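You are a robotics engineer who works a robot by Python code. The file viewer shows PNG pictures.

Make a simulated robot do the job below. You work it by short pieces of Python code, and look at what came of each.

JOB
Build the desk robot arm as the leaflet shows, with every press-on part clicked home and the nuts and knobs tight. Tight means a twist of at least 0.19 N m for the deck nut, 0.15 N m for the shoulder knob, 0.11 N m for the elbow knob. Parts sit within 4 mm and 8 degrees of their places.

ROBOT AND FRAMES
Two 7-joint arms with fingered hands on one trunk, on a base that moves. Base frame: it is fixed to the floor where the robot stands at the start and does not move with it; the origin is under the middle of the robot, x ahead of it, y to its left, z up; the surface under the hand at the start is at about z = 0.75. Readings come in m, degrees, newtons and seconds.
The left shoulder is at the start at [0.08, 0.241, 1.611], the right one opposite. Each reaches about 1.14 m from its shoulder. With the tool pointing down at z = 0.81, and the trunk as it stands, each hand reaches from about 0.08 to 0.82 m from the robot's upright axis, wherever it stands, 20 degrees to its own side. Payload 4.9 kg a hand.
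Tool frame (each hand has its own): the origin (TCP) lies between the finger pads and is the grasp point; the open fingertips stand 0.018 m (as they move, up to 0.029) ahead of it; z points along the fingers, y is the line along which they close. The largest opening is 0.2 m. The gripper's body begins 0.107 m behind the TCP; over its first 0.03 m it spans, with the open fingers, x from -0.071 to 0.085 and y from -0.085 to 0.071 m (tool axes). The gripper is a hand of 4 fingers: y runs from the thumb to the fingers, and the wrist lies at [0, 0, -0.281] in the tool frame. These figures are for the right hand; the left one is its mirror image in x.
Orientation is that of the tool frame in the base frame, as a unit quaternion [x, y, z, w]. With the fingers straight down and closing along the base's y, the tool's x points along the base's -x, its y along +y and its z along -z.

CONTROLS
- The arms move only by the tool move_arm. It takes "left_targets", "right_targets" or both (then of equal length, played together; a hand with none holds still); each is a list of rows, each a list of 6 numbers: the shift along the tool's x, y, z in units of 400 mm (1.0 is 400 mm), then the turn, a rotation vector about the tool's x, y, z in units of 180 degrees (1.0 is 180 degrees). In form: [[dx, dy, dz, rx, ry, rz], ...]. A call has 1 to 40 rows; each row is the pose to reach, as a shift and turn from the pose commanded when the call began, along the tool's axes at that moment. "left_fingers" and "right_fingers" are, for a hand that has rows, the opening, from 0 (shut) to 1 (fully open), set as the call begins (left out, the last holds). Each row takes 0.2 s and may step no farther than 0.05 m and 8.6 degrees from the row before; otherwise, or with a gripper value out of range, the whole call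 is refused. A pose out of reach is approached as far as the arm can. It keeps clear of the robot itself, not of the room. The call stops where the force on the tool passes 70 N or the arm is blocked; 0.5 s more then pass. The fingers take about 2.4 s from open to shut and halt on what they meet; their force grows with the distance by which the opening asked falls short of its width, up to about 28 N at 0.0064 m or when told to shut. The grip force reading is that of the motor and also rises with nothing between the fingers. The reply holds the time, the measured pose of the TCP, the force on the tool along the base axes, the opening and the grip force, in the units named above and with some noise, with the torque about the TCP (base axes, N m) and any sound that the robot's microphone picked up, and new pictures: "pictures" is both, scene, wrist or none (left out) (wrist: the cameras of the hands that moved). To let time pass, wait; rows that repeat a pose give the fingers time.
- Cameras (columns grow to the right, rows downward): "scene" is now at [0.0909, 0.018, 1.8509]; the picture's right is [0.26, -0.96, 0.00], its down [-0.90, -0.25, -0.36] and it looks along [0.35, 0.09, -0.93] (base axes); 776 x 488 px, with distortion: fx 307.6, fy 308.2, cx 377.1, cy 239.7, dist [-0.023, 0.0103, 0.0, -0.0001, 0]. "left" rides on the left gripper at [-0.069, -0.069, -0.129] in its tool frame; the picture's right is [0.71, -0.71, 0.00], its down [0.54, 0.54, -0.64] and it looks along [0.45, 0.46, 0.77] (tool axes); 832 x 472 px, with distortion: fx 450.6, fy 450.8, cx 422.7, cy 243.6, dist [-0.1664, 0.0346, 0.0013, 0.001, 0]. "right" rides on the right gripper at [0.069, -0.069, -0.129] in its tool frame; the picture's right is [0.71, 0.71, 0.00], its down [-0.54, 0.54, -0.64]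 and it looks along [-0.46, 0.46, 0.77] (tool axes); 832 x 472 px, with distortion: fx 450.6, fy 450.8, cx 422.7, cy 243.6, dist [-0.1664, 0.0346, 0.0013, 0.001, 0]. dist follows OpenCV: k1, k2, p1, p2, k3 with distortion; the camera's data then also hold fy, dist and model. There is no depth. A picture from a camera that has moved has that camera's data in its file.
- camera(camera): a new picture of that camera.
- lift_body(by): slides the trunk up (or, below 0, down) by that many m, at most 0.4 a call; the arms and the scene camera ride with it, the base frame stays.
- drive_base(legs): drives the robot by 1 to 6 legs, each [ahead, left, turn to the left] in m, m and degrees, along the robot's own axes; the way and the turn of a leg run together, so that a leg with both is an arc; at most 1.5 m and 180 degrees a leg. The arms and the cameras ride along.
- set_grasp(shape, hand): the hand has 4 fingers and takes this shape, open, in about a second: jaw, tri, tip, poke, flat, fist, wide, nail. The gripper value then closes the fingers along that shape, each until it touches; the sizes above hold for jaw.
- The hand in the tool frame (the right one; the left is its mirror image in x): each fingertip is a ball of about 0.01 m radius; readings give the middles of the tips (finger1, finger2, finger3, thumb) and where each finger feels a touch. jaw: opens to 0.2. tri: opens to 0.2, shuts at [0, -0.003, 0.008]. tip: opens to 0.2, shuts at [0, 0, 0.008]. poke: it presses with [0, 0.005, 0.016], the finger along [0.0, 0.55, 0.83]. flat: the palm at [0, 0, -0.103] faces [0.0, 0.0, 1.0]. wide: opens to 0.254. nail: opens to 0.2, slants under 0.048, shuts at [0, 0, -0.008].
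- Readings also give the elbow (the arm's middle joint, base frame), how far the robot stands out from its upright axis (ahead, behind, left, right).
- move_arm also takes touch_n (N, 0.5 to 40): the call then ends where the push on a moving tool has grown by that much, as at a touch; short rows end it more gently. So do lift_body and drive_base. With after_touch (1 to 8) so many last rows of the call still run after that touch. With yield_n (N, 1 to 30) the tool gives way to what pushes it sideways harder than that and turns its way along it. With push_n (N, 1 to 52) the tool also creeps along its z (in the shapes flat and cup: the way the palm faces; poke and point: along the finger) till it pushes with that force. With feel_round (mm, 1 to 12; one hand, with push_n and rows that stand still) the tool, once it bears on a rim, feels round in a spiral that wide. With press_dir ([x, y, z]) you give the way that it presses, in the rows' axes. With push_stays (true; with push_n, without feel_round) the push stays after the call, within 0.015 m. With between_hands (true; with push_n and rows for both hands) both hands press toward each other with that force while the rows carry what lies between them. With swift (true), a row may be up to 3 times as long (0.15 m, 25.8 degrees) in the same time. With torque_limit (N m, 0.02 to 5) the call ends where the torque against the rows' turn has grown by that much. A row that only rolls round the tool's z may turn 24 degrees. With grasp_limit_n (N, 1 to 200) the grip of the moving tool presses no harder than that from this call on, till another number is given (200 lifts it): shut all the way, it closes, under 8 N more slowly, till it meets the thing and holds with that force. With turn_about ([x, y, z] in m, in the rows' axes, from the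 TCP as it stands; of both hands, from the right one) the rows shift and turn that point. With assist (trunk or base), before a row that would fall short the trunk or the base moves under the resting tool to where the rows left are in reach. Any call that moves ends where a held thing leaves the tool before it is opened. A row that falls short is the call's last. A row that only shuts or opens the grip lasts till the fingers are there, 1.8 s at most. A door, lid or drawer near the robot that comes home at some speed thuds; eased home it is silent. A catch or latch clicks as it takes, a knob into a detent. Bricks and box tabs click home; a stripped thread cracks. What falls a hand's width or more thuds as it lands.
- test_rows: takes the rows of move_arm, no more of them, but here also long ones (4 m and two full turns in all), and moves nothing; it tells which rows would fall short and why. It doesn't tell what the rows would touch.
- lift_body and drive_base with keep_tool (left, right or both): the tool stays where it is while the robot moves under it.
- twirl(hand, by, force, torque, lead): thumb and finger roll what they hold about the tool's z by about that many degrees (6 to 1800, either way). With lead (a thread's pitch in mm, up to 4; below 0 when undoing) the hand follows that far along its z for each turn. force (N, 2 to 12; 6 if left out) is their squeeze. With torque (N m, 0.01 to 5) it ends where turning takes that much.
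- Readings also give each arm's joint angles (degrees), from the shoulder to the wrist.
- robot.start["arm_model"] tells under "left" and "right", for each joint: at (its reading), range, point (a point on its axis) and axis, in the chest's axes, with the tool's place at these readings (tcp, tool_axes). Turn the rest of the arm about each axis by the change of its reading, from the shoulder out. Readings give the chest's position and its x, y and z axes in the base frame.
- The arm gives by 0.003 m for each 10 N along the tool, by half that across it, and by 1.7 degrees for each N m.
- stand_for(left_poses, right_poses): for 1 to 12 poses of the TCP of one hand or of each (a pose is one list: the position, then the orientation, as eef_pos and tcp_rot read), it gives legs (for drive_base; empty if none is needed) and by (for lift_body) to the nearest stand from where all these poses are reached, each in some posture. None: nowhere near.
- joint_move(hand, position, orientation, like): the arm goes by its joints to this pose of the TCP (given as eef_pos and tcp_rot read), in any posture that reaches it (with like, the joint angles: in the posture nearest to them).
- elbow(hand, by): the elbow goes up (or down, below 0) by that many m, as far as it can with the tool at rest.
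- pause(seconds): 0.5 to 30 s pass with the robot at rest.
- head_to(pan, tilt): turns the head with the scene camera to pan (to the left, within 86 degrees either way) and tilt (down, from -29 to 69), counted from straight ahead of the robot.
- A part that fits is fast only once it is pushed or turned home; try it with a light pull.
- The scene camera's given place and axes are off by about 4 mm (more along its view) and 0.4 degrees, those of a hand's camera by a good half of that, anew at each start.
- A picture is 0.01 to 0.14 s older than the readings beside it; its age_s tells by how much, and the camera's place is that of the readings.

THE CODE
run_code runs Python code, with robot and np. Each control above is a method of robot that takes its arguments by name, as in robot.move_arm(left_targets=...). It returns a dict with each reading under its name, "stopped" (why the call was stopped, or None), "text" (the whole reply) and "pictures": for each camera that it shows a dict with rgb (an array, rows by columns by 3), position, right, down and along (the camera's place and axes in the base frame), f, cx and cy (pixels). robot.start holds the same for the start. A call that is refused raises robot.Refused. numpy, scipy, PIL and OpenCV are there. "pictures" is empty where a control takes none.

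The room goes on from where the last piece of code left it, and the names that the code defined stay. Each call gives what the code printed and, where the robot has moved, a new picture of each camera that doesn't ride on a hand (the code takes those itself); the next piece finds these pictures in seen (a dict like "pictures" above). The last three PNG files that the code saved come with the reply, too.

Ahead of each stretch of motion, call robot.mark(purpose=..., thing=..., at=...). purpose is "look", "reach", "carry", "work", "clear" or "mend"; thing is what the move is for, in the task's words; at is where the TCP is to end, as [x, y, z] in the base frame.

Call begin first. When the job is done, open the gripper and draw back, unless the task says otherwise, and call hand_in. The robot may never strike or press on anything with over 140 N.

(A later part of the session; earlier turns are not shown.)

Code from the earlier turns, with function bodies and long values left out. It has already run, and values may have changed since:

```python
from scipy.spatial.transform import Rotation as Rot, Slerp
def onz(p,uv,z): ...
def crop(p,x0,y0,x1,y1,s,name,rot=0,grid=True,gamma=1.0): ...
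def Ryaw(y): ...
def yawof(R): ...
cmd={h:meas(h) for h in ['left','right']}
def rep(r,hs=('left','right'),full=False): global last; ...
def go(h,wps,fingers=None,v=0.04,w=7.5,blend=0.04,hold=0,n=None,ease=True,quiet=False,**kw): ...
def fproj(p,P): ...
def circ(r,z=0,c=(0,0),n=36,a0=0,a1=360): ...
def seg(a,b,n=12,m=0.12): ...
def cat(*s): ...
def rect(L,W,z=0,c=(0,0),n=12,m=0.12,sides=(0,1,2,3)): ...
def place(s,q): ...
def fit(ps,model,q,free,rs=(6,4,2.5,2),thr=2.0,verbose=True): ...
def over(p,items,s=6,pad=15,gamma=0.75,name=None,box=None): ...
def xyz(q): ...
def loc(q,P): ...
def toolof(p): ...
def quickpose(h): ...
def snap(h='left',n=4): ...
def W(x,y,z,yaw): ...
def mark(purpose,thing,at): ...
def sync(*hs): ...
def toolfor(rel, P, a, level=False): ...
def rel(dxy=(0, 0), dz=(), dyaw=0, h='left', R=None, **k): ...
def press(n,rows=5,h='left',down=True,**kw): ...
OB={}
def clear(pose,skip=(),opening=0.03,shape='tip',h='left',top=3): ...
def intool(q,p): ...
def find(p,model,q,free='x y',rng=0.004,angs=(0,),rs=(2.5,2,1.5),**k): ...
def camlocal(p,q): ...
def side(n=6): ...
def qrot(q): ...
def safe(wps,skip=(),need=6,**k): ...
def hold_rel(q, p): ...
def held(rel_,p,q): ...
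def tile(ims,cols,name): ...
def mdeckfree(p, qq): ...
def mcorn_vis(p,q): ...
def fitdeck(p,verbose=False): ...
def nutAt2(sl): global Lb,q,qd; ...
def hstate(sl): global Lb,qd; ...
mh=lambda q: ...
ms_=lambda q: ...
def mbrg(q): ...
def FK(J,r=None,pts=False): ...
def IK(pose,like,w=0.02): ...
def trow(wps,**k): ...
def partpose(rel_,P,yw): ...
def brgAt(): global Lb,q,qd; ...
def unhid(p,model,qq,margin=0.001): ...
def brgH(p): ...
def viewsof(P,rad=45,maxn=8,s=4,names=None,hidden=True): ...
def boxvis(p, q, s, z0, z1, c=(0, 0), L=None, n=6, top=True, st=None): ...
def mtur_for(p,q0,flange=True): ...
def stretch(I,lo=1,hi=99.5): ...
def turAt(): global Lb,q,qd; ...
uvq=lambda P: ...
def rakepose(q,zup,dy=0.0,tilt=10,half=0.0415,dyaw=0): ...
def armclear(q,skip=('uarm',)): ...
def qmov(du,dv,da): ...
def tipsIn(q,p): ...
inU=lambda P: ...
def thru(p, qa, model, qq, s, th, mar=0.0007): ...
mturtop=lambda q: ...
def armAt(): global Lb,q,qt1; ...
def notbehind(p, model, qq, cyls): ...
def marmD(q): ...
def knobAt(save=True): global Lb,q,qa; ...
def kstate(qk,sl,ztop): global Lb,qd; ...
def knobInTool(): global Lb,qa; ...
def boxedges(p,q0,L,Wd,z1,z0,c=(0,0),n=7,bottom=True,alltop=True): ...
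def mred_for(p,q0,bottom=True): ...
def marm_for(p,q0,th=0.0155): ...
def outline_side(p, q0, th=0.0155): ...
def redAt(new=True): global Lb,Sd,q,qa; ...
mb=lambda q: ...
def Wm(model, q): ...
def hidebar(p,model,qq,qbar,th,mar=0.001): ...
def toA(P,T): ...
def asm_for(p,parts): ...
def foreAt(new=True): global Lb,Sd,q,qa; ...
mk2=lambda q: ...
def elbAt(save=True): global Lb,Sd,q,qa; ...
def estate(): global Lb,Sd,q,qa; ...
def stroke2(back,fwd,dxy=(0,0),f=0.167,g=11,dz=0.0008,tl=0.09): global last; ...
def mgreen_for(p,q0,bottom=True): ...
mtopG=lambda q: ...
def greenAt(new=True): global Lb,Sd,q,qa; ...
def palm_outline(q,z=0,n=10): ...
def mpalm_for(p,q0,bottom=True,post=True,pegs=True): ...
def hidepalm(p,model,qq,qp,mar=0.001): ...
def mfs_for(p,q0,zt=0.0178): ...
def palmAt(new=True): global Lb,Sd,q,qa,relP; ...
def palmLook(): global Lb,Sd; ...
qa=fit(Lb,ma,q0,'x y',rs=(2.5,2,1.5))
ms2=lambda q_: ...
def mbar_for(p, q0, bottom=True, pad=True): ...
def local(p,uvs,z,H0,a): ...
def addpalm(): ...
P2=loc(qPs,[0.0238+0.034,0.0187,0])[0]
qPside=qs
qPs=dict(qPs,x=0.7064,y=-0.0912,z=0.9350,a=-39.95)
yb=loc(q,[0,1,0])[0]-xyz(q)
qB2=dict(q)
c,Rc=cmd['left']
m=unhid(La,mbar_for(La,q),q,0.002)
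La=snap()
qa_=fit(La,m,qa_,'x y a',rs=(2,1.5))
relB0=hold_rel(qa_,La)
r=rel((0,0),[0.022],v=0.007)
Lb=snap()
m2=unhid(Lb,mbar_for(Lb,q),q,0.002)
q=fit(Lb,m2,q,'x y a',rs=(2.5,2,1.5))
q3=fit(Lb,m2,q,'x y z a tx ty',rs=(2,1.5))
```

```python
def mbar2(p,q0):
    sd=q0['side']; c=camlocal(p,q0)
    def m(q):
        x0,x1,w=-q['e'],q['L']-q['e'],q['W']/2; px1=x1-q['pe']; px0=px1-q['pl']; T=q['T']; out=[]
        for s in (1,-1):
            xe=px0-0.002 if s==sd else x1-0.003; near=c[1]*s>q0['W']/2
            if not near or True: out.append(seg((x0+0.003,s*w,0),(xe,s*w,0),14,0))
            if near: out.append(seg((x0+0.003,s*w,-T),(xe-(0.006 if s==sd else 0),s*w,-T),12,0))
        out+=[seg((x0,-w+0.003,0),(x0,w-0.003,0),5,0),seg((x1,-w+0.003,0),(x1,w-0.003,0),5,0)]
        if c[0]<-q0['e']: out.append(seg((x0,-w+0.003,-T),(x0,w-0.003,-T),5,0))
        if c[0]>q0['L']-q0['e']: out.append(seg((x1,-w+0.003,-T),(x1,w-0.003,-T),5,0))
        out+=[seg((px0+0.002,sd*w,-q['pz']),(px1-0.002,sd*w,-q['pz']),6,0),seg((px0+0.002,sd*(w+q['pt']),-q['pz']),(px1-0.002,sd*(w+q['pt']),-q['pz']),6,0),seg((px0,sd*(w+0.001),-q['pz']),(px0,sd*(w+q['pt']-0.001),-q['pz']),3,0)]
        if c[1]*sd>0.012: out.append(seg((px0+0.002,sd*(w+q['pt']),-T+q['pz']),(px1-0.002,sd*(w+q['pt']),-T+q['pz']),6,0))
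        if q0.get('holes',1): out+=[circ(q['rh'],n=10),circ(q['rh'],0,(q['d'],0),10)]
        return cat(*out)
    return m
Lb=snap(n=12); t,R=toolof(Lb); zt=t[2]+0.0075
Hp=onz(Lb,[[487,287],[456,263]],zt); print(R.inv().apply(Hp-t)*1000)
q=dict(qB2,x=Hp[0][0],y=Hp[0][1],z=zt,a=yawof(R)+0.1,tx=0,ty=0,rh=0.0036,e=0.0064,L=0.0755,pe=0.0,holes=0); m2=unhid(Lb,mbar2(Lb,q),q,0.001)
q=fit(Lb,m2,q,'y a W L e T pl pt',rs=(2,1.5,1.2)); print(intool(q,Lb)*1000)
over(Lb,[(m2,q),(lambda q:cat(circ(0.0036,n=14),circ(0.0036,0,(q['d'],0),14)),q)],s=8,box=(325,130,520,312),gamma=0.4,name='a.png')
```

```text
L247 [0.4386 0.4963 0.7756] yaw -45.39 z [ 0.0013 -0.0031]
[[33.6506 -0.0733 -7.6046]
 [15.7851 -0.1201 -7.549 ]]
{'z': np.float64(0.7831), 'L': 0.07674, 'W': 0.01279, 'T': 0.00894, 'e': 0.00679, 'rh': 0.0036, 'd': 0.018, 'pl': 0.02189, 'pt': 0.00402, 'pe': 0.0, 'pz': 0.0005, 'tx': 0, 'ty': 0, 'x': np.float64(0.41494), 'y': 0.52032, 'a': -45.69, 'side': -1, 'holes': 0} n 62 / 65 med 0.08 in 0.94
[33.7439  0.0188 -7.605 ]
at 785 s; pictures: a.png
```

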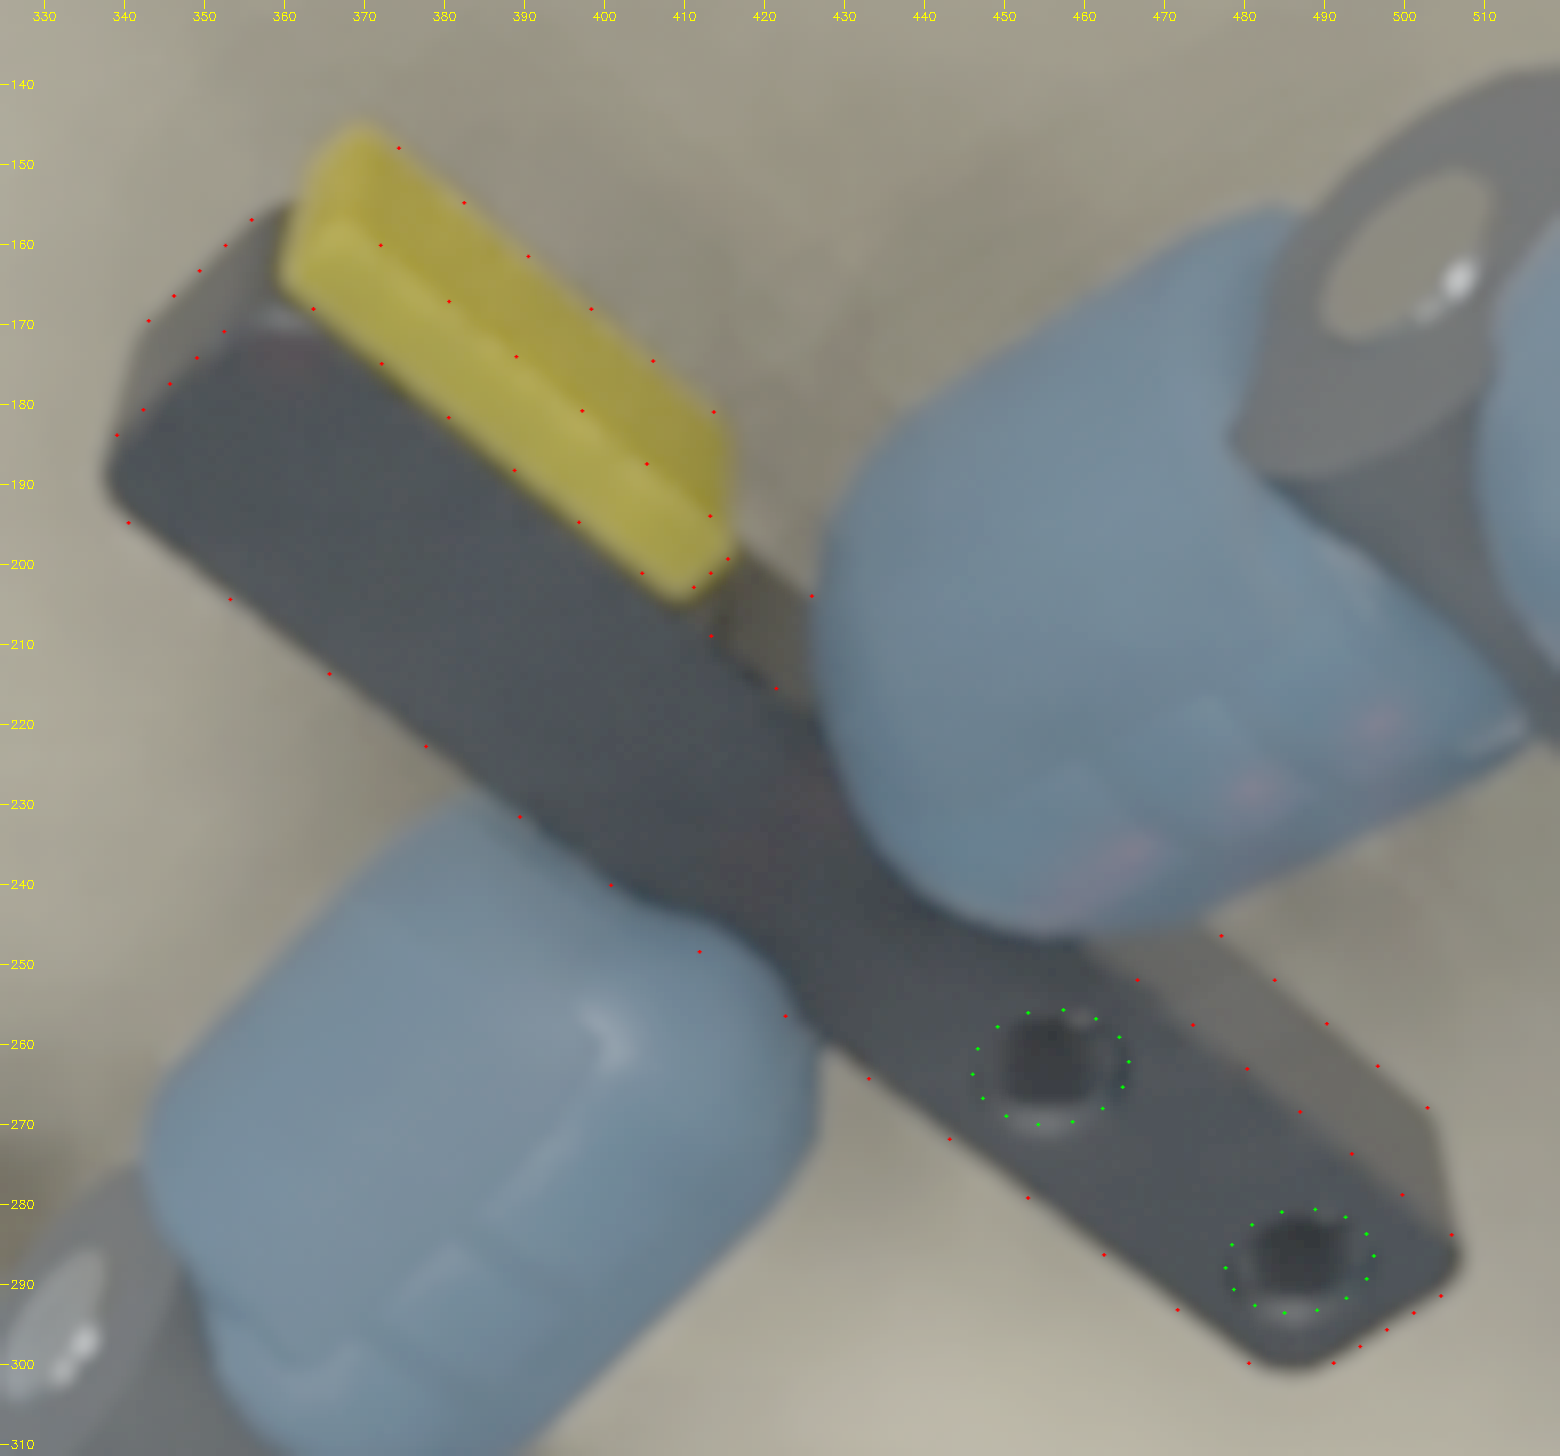

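```python
qB=dict(q,e=0.0066,holes=0); relB=hold_rel(qB,Lb); qPs.update(p1=0.0237,py=0.0188,xp=0.0324)
PG2=loc(qPs,[qPs['p1'],qPs['py'],0])[0]
end=toolfor(relB,[PG2[0],PG2[1],0.935+0.0095+0.007+0.009],qPs['a']); p0=cmd['left'][0]; print(end[0],yawof(end[1]))
wp=[W(p0[0]+0.005,p0[1]-0.02,0.88,-45),W(0.55,0.17,1.02,-43),(end[0]+[-0.008,0.012,0.06],end[1]),end]
tr=trow(wp); print(tr); safe(wp,opening=0.012,shape='nailsq',need=8); assert 'every row' in tr[1]
r=go('left',wp,v=0.035,blend=0.04); print(r['left_joint angles'],r['left_elbow'])
def hidebox(p,model,qq,qb,x0,x1,y0,y1,z0,mar=0.001):
    P,T=model(qq); Pw=place((P,T),qq)[0]; Ri=qrot(qb).inv(); c=Ri.apply(p['position']-xyz(qb)); Q=Ri.apply(Pw-xyz(qb)); ok=np.ones(len(P),bool)
    for z in np.linspace(0,z0,6):
        k=(z-c[2])/(Q[:,2]-c[2]); X=c+(Q-c)*k[:,None]; ok&=~((X[:,0]>x0-mar)&(X[:,0]<x1+mar)&(X[:,1]>y0-mar)&(X[:,1]<y1+mar)&(k<0.995)&(k>0))
    return lambda q_:tuple(x[ok] for x in model(q_))
def hidebarB(p,model,qq,qb): return hidebox(p,model,qq,qb,-qb['e'],qb['L']-qb['e'],-qb['W']/2-(0.004 if qb['side']<0 else 0)*0,qb['W']/2,-qb['T'])
Lb=snap(); Sd=side(); q=held(relB,Lb,qB); uv=fproj(Sd,[PG2[0],PG2[1],0.945])[0].astype(int)
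mp=hidebarB(Lb,unhid(Lb,mpalm_for(Lb,qPs),qPs,0.001),qPs,q)
tile([over(Lb,[(unhid(Lb,mbar2(Lb,q),q),q),(mp,qPs)],s=4,box=(320,110,600,340),gamma=0.6),over(Sd,[(mbar2(Sd,q),q),(mpalm_for(Sd,qPside),qPside)],s=6,box=(uv[0]-85,uv[1]-35,uv[0]+50,uv[1]+55))],2,'a.png')
```

```text
[ 0.7626 -0.1136  0.9529] -39.6495644824755
(24, 'every row is in reach')
clearance [(10, 'post'), (15, 'pegs'), (16, 'palm'), (27, 'rim')]
t 791.1 stopped: None
left [ 0.7621 -0.1127  0.9517] yaw -39.73 z [-0.005   0.0039 -1.    ] F [-0.1, 0.1, -0.7] M [0.03, -0.02, 0.0] open 0.0107 grip 5.8
  > left_touch: [-, [0.0003, 0.0072, -0.0085], -, [-0.0001, -0.0057, -0.0089]]
  > left joints allow a turn about the tool's z of: [280.0, -90.0]
[-8.5, 33.9, -56.4, 71.6, 27.7, -92.0, 90.9] [0.4318, 0.139, 1.2573]
L248 [ 0.7635 -0.1143  0.9511] yaw -39.77 z [-0.0048  0.0031]
at 791 s; pictures: scene, a.png
```

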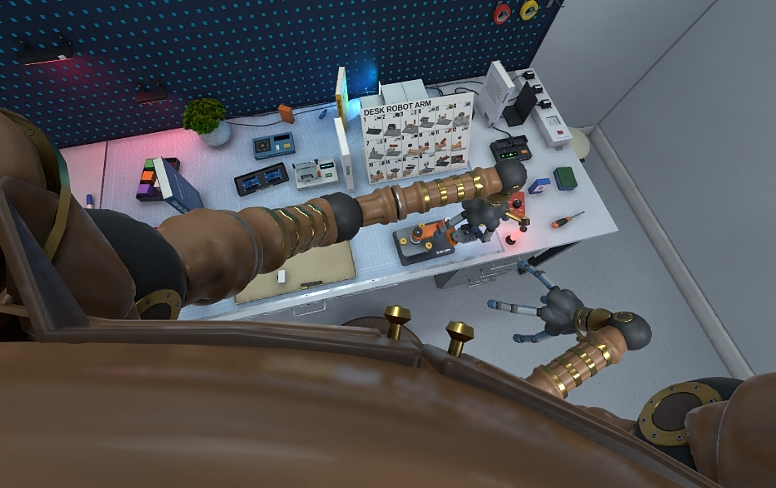

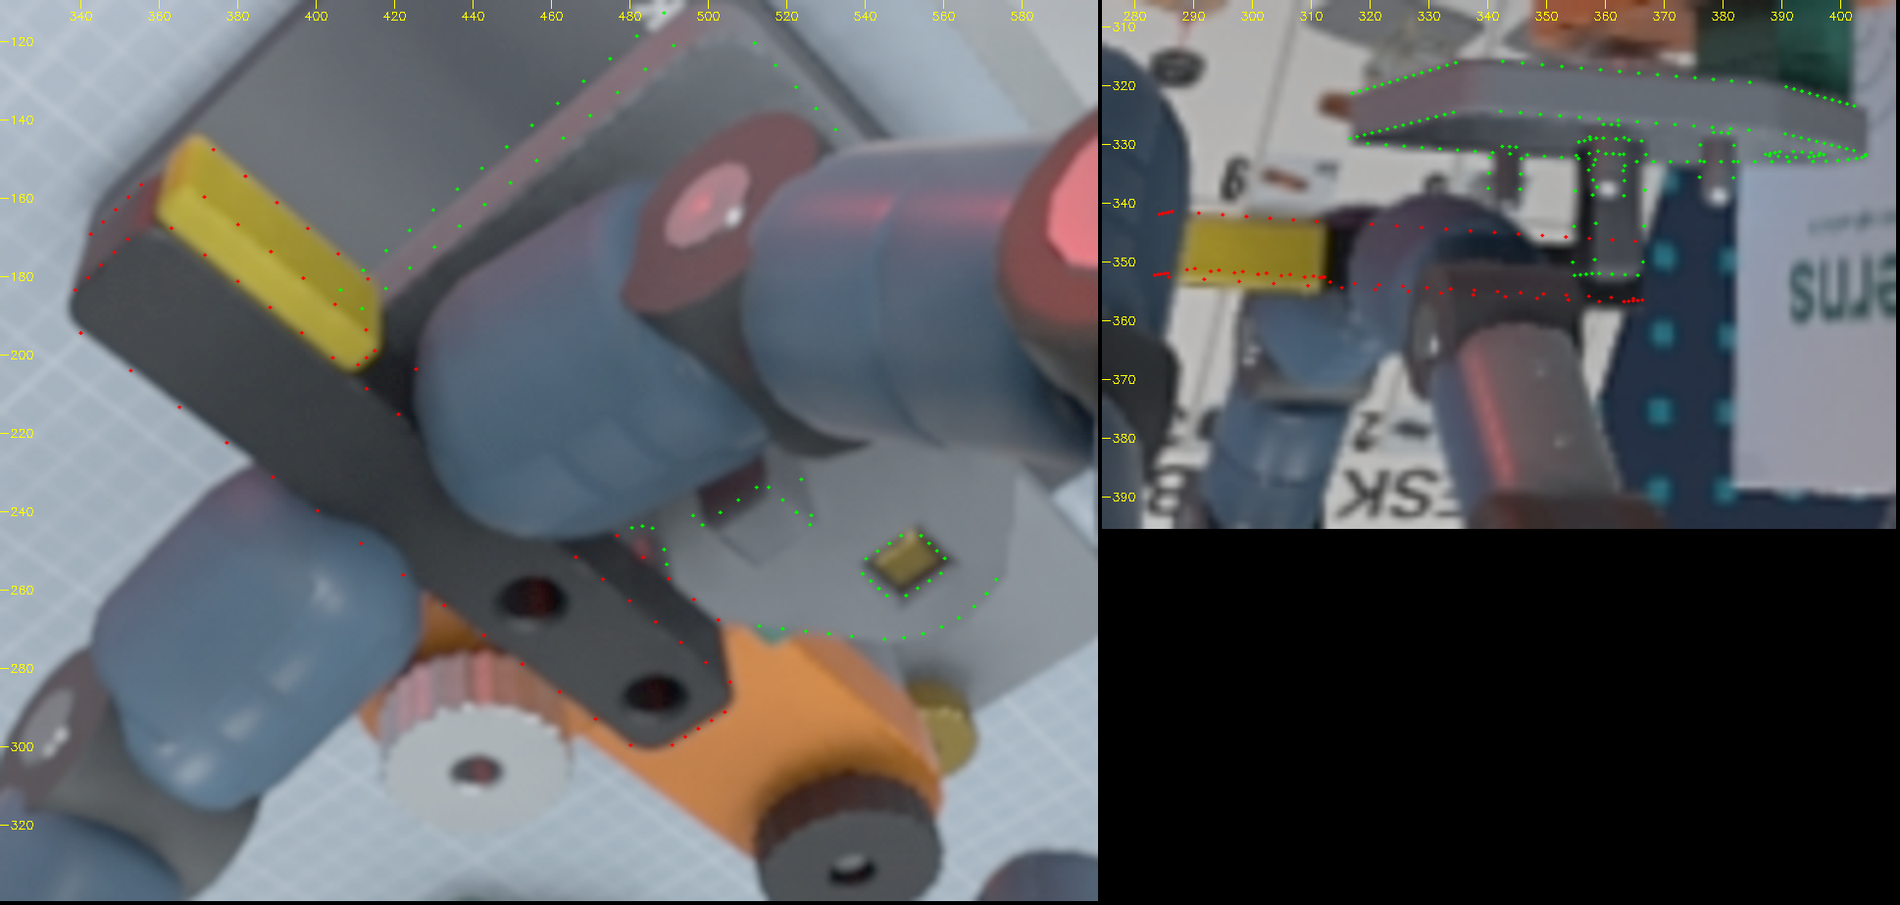

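```python
def mpalm3(p,q0):
    b=mpalm_for(p,q0,post=False,pegs=False)
    return lambda q:cat(b(q),rect(q['sp'],q['sp'],q['hq'],(q['xp'],0),4,0.15))
def barAt(sy,new=True,extra=None,init=None,free='x y z a'):
    global Lb,q,qa,Sd,qbs,qPl
    if new: Lb=snap()
    q=held(relB,Lb,qB); mb=unhid(Lb,mbar2(Lb,q),q,0.001); q=find(Lb,mb,q,'x y a',rng=0.001,verbose=False); print('in tool',intool(q,Lb)*1000,round(q['a'],2))
    q0=init or qPs; mp=hidebarB(Lb,unhid(Lb,mpalm3(Lb,q0),q0,0.002),q0,q); mp=hidebox(Lb,mp,q0,dict(q0,z=q0['z']+0.0201),0.0284,0.0364,-0.004,0.004,-0.02,0.0005)
    if extra: mp=extra(mp,q0)
    qa=find(Lb,mp,q0,'x y a',rng=0.003,verbose=False); qa=fit(Lb,mp,qa,free,rs=(2,1.5),verbose=False); print('palm',np.round([qa[k] for k in 'xyza'],4),len(mp(qa)[0]))
    pg=lambda qq:loc(qq,[qq['p1']+0.009,sy*qq['py'],0.0095])[0]; hl=lambda qq:loc(qq,[0.009,0,-qq['T']])[0]
    e=hl(q)-pg(qa); da=(q['a']-qa['a']+180)%360-180; print('hand: holes from peg tips',e*1000,'angle',round(da,2))
    Sd=side(); hid=Sd|{'hand':'left','pos0':Lb['pos0'],'R0':Lb['R0'],'r':Lb['r']}
    def ms0(qq):
        w=qq['W']/2; x1=qq['L']-qq['e']; s=qq['side']; yn=-w-(qq['pt'] if s<0 else 0)
        out=[seg((x1-qq['pl']+0.002,yn,-0.0005),(x1-0.002,yn,-0.0005),6,0),seg((x1-qq['pl']+0.002,yn,-qq['T']+0.0005),(x1-0.002,yn,-qq['T']+0.0005),6,0),seg((-0.004,-w,-qq['T']),(0.016,-w,-qq['T']),7,0),seg((-0.004,w,0),(0.012,w,0),5,0),seg((-qq['e']+0.001,-w+0.001,-0.001),(-qq['e']+0.001,-w+0.001,-qq['T']+0.001),5,0)]
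        out.append(seg((x1-qq['pl'],yn,-0.0015),(x1-qq['pl'],yn,-qq['T']+0.0015),5,0) if s<0 else seg((x1-0.001,w+qq['pt']-0.001,-0.0015),(x1-0.001,w+qq['pt']-0.001,-qq['T']+0.0015),5,0))
        return cat(*out)
    ms=unhid(hid,ms0,q,0.001); qbs=find(Sd,ms,dict(q,z=q['z']+0.001),'x z',rng=0.002,verbose=False)
    es=hl(qbs)-pg(dict(qPs,x=qPside['x'],y=qPside['y'],z=qPside['z'])); print('side:',es*1000)
    dh=pg(qa)-Lb['position']; ds=pg(qa)-Sd['position']; A=np.zeros((3,3)); b=np.zeros(3)
    for d_,e_,w in ((dh,e,0.1),(ds,es,0.0)):
        d_=d_/np.linalg.norm(d_); M=np.eye(3)-(1-w)*np.outer(d_,d_); A+=M; b+=M@e_
    ej=np.linalg.solve(A,b); print('joint',ej*1000)
    uv=fproj(Sd,pg(qPs))[0].astype(int)
    tile([over(Lb,[(mb,q),(mp,qa)],s=4,box=(320,90,600,320),gamma=0.6),over(Sd,[(ms,qbs)],s=7,box=(uv[0]-75,uv[1]-30,uv[0]+35,uv[1]+40))],2,'a.png'); return ej,da
ej,da=barAt(1,False)
```

```text
in tool [33.6954  0.1177 -7.6053] -40.24
palm [  0.7052  -0.0902   0.9333 -39.7307] 76
hand: holes from peg tips [ 2.1679 -1.8167  7.1624] angle -0.51
side: [ 1.6598 -1.8949  6.6529]
joint [ 1.9401 -1.3724  6.645 ]
at 791 s; pictures: a.png
```

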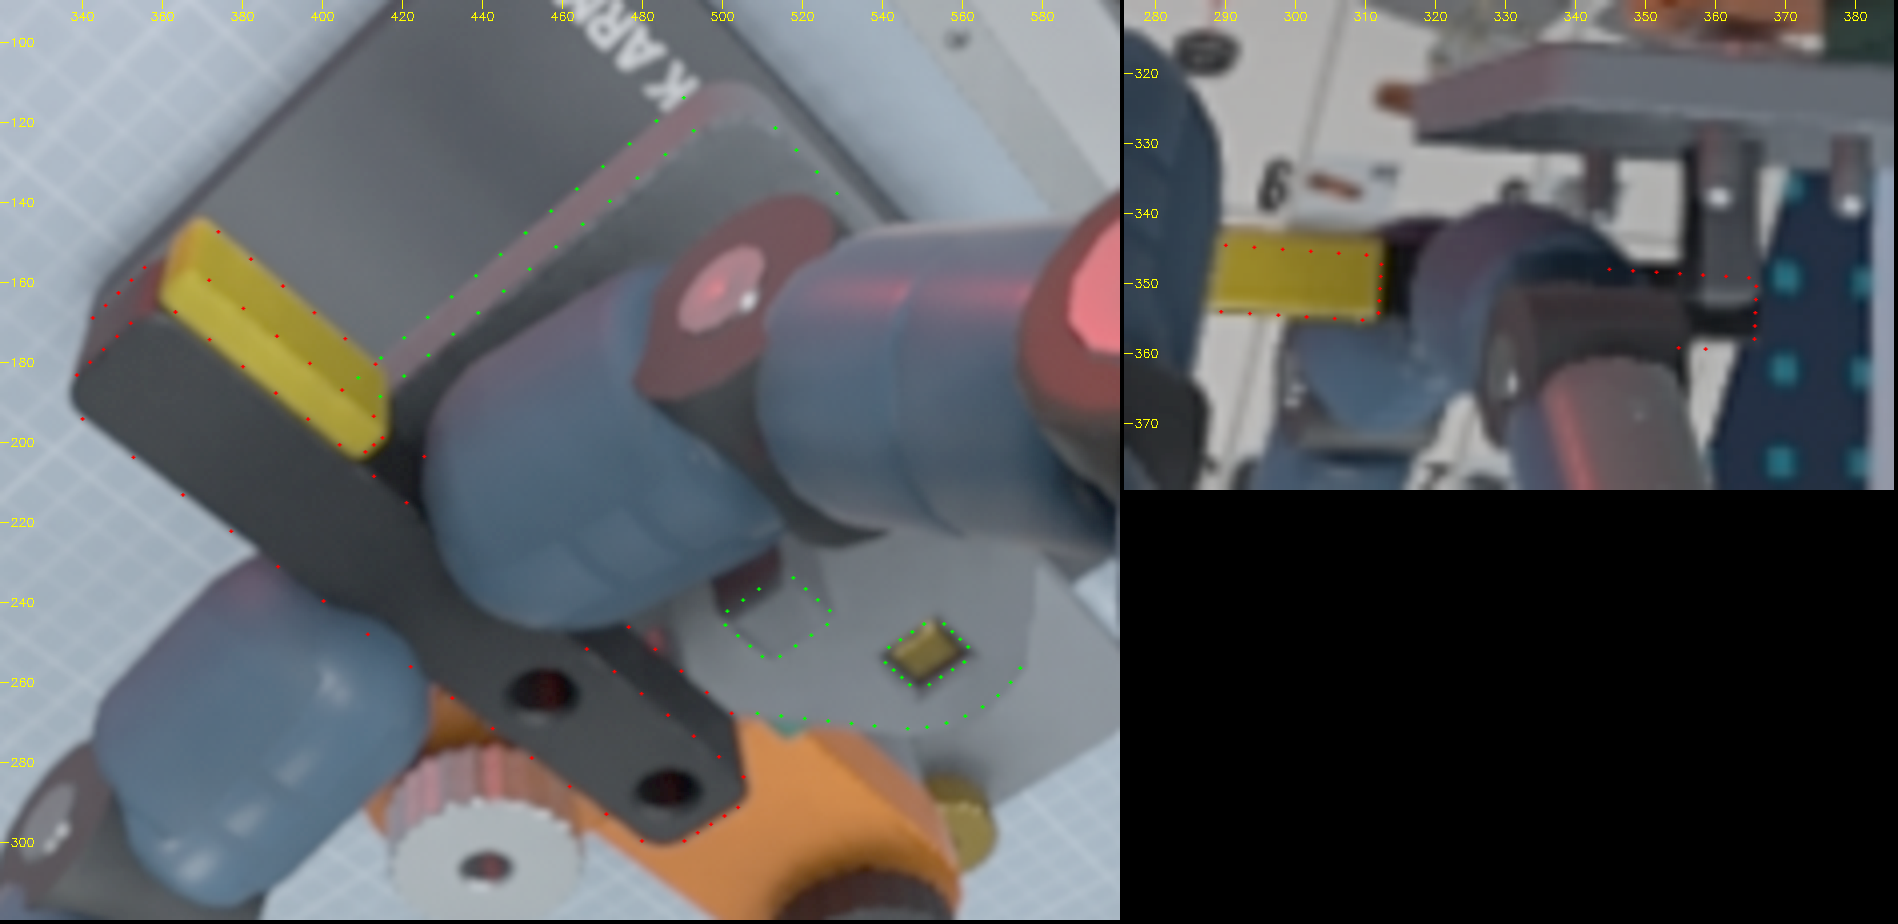

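```python
def fixmove(dxy,dzs,dyaw,about,**k):
    p0,R0_=cmd['left']; Rn=Rot.from_euler('z',dyaw,degrees=True)*R0_; ds=(Rn.apply(about)-R0_.apply(about))[:2]
    return rel(np.array(dxy)-ds,dzs,R=Rn,**k)
abt=relB[0]+relB[1].apply([0.009,0,0])
r=fixmove((-0.002,0.0009),[-0.0038],0.5,abt,v=0.002); ej,da=barAt(1,init=dict(qPs,x=0.7052,y=-0.0902,z=0.934))
```

```text
t 792.1 stopped: None
left [ 0.7607 -0.1146  0.9473] yaw -39.15 z [-0.0075  0.0027 -1.    ] F [-0.2, 0.1, 0.2] M [-0.02, 0.01, 0.02] open 0.0107 grip 6.1
  > left_touch: [-, [0.0002, 0.0068, -0.0092], -, [0.0002, -0.0062, -0.0095]]
  > left joints allow a turn about the tool's z of: [280.0, -90.0]
L249 [ 0.7615 -0.1134  0.9482] yaw -39.22 z [-0.008   0.0043]
in tool [33.6875  0.1215 -7.6056] -39.7
palm [  0.705   -0.0898   0.9339 -39.5133] 74
hand: holes from peg tips [ 0.2453 -1.6282  3.6573] angle -0.19
side: [-0.9444 -2.711   1.5509]
joint [-0.1756 -0.1869  1.6752]
at 792 s; pictures: scene, a.png
```

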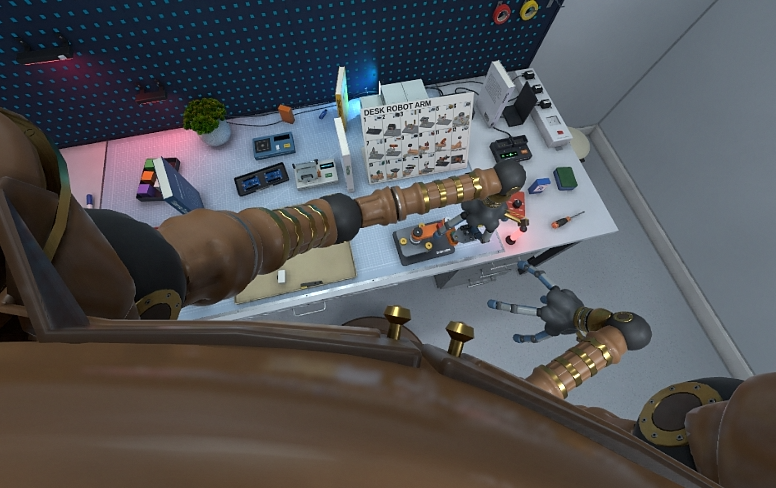

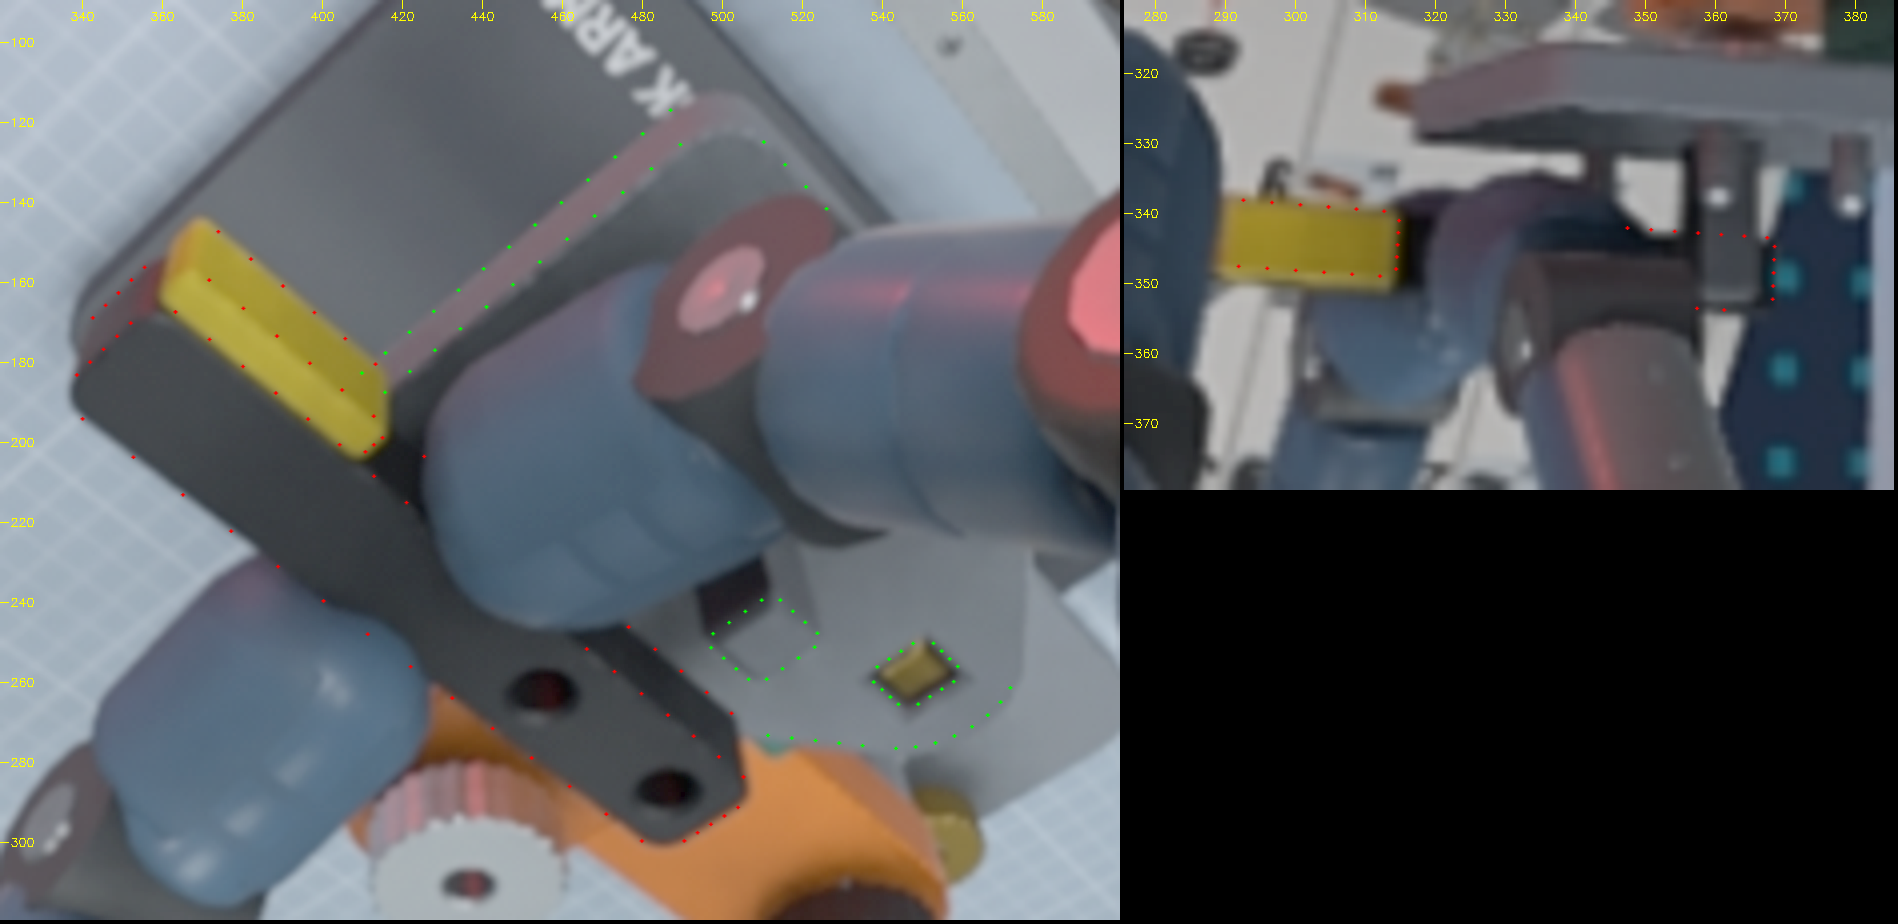

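```python
r=rel((0.0002,0.0003),[-0.0003,-0.006],v=0.0015,blend=0.0005,touch_n=2.5); ej,da=barAt(1,init=dict(qPs,x=0.7052,y=-0.0902,z=0.934))
```

```text
t 793.8 stopped: None
left [ 0.7608 -0.1123  0.9411] yaw -39.15 z [-0.0075  0.0027 -1.    ] F [-0.5, 0.8, -0.8] M [-0.01, 0.04, 0.0] open 0.0107 grip 6.1
  > left_touch: [-, [0.0002, 0.0064, -0.0088], -, [0.0002, -0.006, -0.0091]]
  > left joints allow a turn about the tool's z of: [280.0, -90.0]
L250 [ 0.7618 -0.1129  0.9412] yaw -39.24 z [-0.0066  0.004 ]
in tool [33.7384  0.7762 -7.6058] -40.76
palm [  0.7057  -0.0896   0.9332 -39.8525] 69
hand: holes from peg tips [ 0.1649 -0.69   -2.6809] angle -0.91
side: [-0.7364 -1.4279 -3.8185]
joint [-0.1585  0.2062 -3.7979]
at 794 s; pictures: scene, a.png
```

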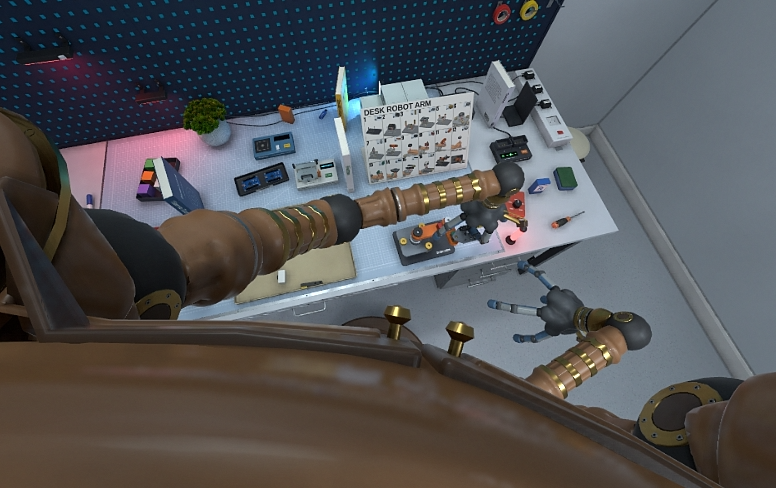

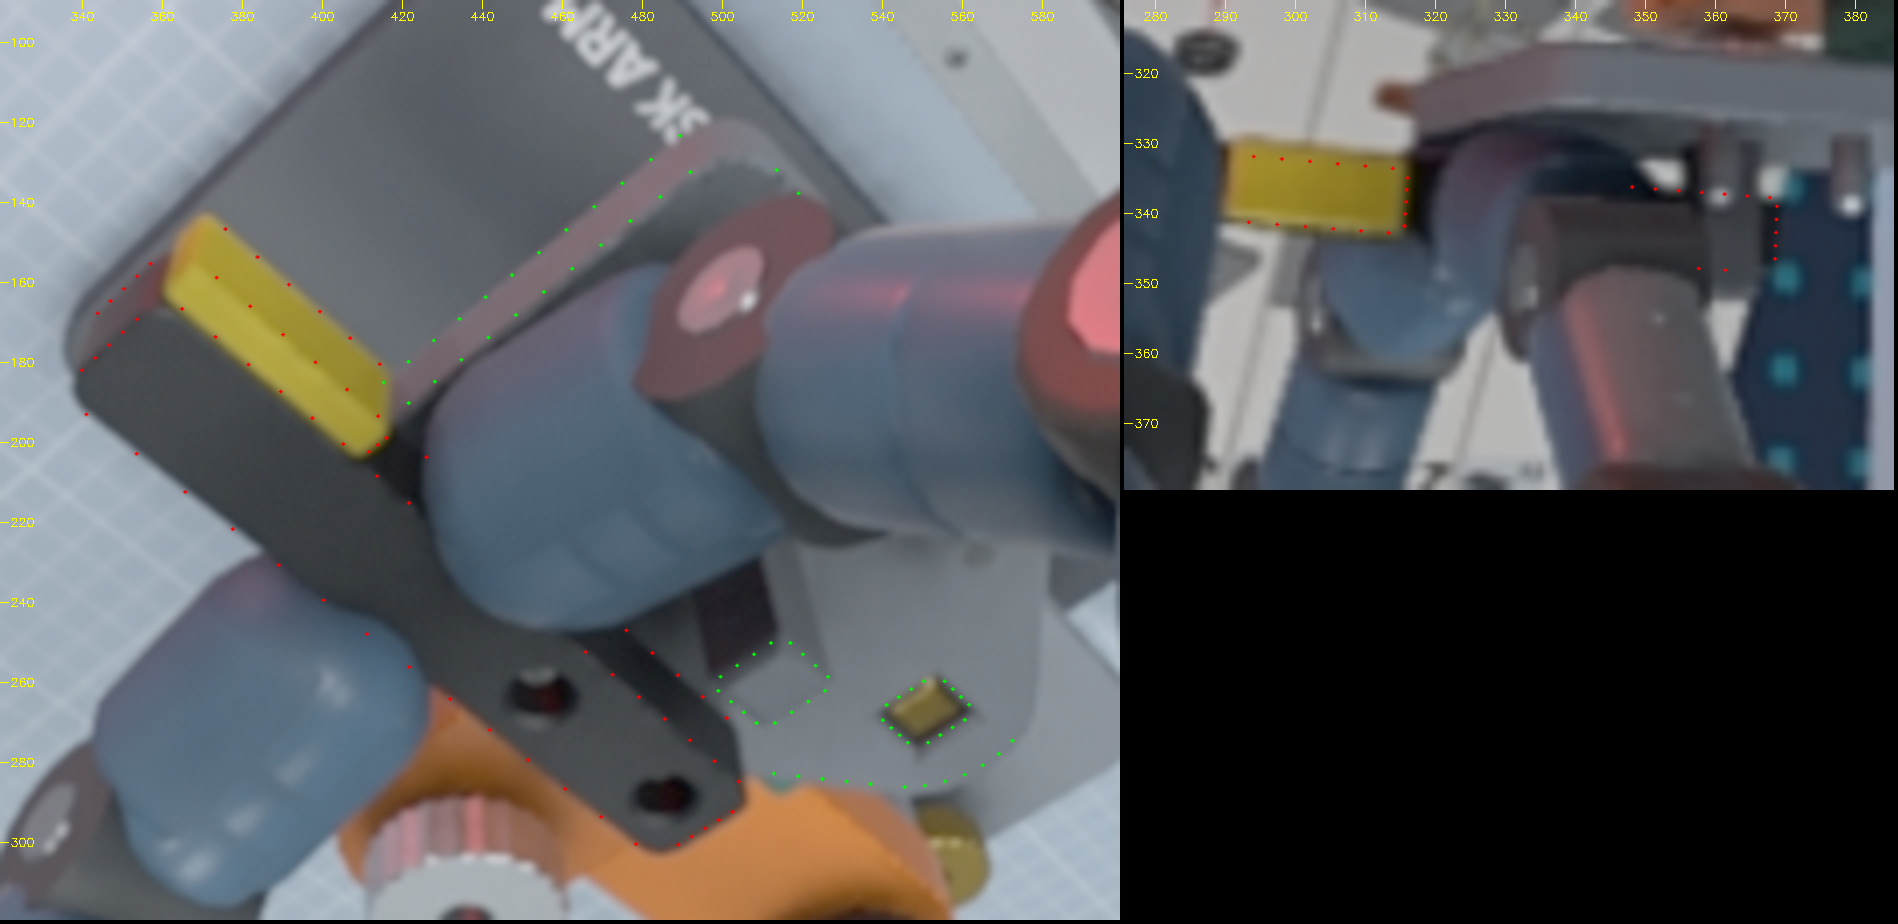

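```python
p0=quickpose('left')[0]; mark('work','gripper finger',p0+[0,0,-0.005])
r=rel((0.0002,0.0002),[-0.0003,-0.009],v=0.0015,blend=0.0005,touch_n=5); print((quickpose('left')[0]-p0)*1000)
Lb=snap(); Sd=side(); uv=fproj(Sd,[PG2[0],PG2[1],0.945])[0].astype(int); q=held(relB,Lb,qB)
tile([over(Lb,[(unhid(Lb,mbar2(Lb,q),q),q)],s=4,box=(320,110,600,340),gamma=0.55),crop(Sd,uv[0]-85,uv[1]-35,uv[0]+50,uv[1]+45,6,None,rot=180,gamma=0.6)],2,'a.png')
```

```text
t 795.9 stopped: stopped in row 8 (left hand): the force on the tool changed by as much as was asked; the commanded pose now lies on the row's line, as far along as the tool got
left [ 0.7608 -0.1134  0.9363] yaw -39.26 z [-0.0075  0.0027 -1.    ] F [0.3, 0.3, 1.2] M [0.0, 0.01, 0.02] open 0.0112 grip 5.8
  > left_touch: [-, [-0.0002, 0.0064, -0.0083], -, [0.0, -0.007, -0.0078]]
  > left joints allow a turn about the tool's z of: [280.0, -90.0]
  > stopped in row 8 (left hand): the force on the tool changed by as much as was asked; the commanded pose now lies on the row's line, as far along as the tool got
[ 0.3419  0.3613 -3.6759]
L251 [ 0.7622 -0.1126  0.9375] yaw -39.31 z [-0.008   0.0021]
at 796 s; pictures: scene, a.png
```

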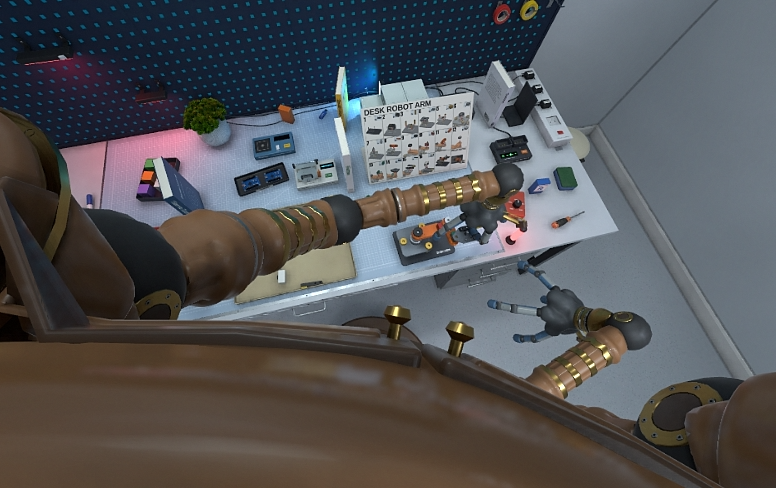

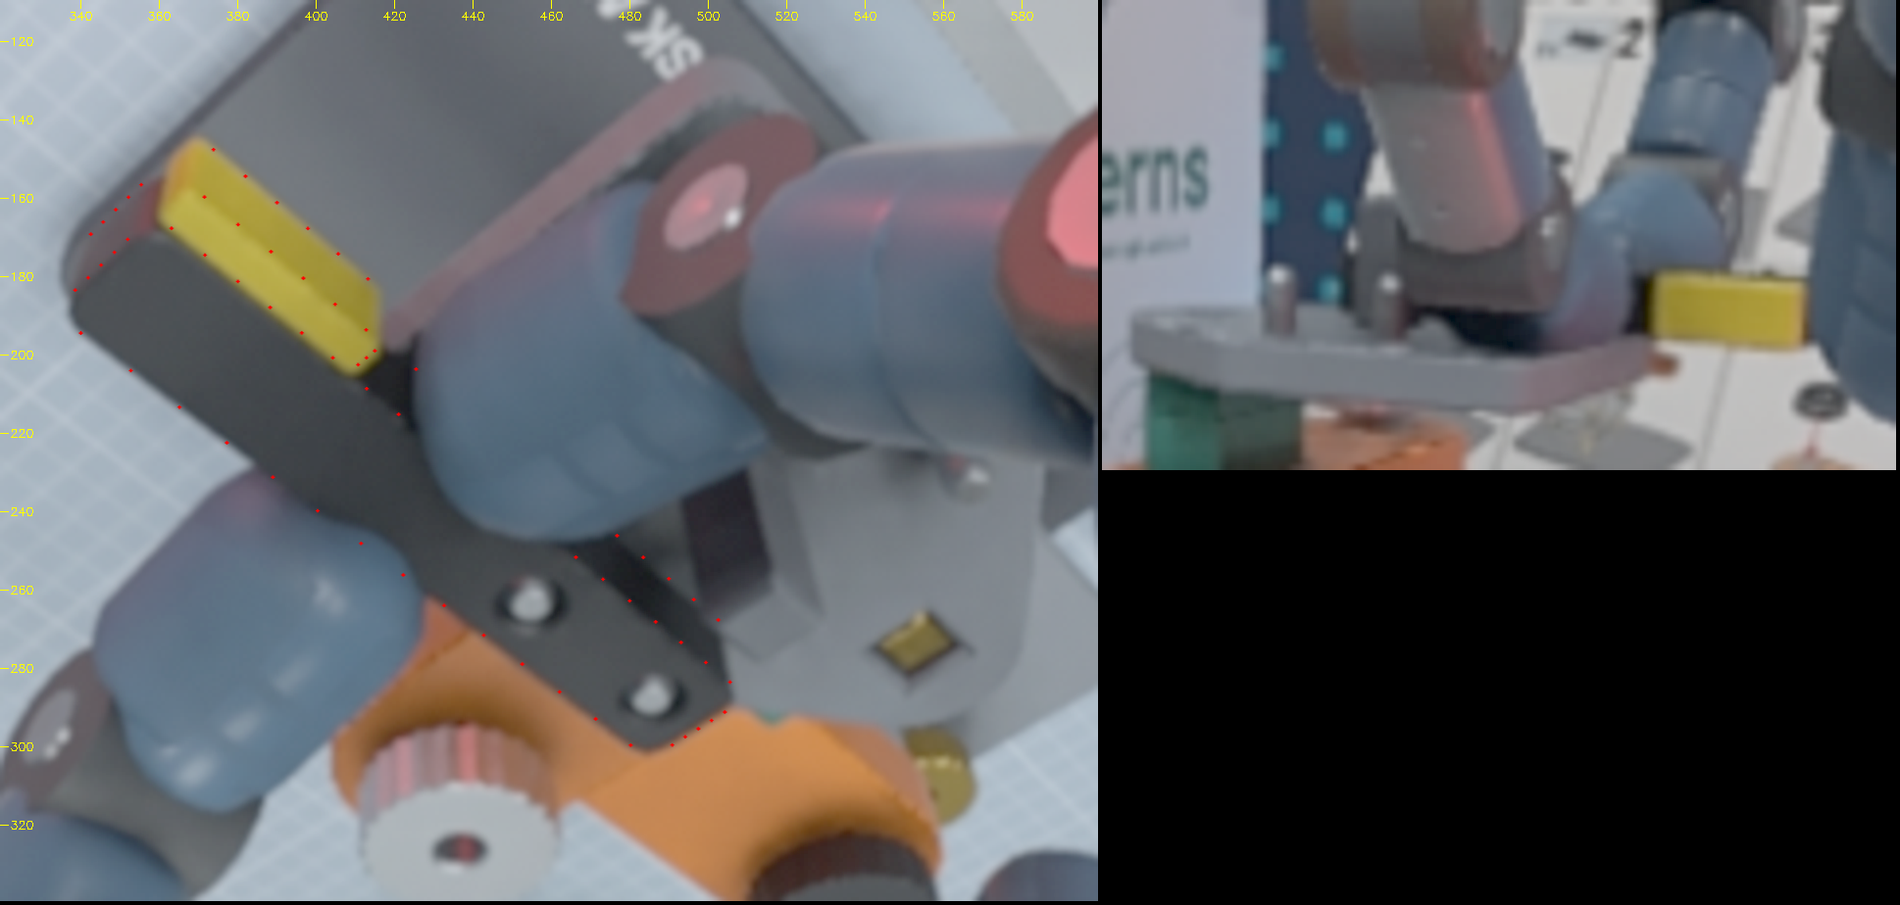

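```python
p0=quickpose('left')[0]
r=rel((0,0),[-0.005],v=0.001,ease=False,fingers=0.0,grasp_limit_n=10,touch_n=9); print((quickpose('left')[0]-p0)*1000)
```

```text
t 797.2 stopped: None
left [ 0.7604 -0.1132  0.9357] yaw -39.26 z [-0.0057  0.002  -1.    ] F [-0.3, -0.6, 9.3] M [-0.01, 0.03, 0.01] open 0.0115 grip 9.9
  > left_touch: [-, [0.001, 0.0073, -0.007], -, [0.0, -0.0094, -0.0057]]
  > left joints allow a turn about the tool's z of: [280.0, -90.0]
[ 0.2103 -1.2101 -1.4493]
at 797 s; pictures: scene
```

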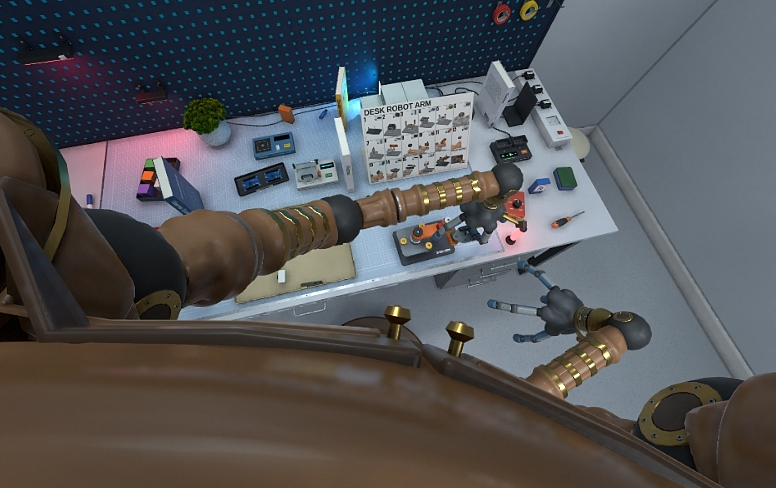

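```python
c,Rc=cmd['left']; Rn=Ryaw(-39.8); mark('work','gripper finger',loc(qPs,[0.0326,0,0.011])[0])
r=go('left',[(c+[0,0,0.0032],Rc)],v=0.002,n=2,hold=1,fingers=0.10,grasp_limit_n=200); print(r['left_fingertips'])
Lb=snap(); t,R=toolof(Lb); q=held(relB,Lb,qB); q=find(Lb,unhid(Lb,mbar2(Lb,q),q,0.001),q,'x y a',rng=0.002); print(tipsIn(q,Lb))
Sd=side(); uv=fproj(Sd,[PG2[0],PG2[1],0.945])[0].astype(int)
tile([over(Lb,[(unhid(Lb,mbar2(Lb,q),q),q)],s=4,box=(320,110,600,340),gamma=0.55),crop(Sd,uv[0]-85,uv[1]-35,uv[0]+50,uv[1]+45,6,None,rot=180,gamma=0.6)],2,'a.png')
```

```text
t 800.2 stopped: None
left [ 0.7607 -0.1127  0.9353] yaw -39.15 z [-0.0082  0.0008 -1.    ] F [-0.2, 1.4, 5.9] M [-0.03, 0.09, 0.03] open 0.0199 grip 0.1
  > left_touch: [-, -, -, [0.0004, -0.0178, 0.0007]]
  > left joints allow a turn about the tool's z of: [280.0, -90.0]
[[-0.1163, 0.0005, 0.0066], [0.0002, 0.0186, -0.0089], [0.1168, 0.0001, 0.0053], [-0.0007, -0.0179, -0.0089]]
L252 [ 0.7631 -0.1137  0.9365] yaw -39.27 z [-0.0059  0.0012]
{'z': np.float64(0.94426), 'L': 0.07674, 'W': 0.01279, 'T': 0.00894, 'e': 0.0066, 'rh': 0.0036, 'd': 0.018, 'pl': 0.02189, 'pt': 0.00402, 'pe': 0.0, 'pz': 0.0005, 'tx': np.float64(0.23), 'ty': np.float64(0.43), 'x': 0.73535, 'y': -0.09255, 'a': -36.43, 'side': -1, 'holes': 0} n 67 / 71 med 0.24 in 0.96
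[[150.7  -6.1 -13.7]
 [ 35.2  17.8   1.4]
 [-82.1   5.1 -13.2]
 [ 34.3 -18.7   1.4]]
at 800 s; pictures: scene, a.png
```

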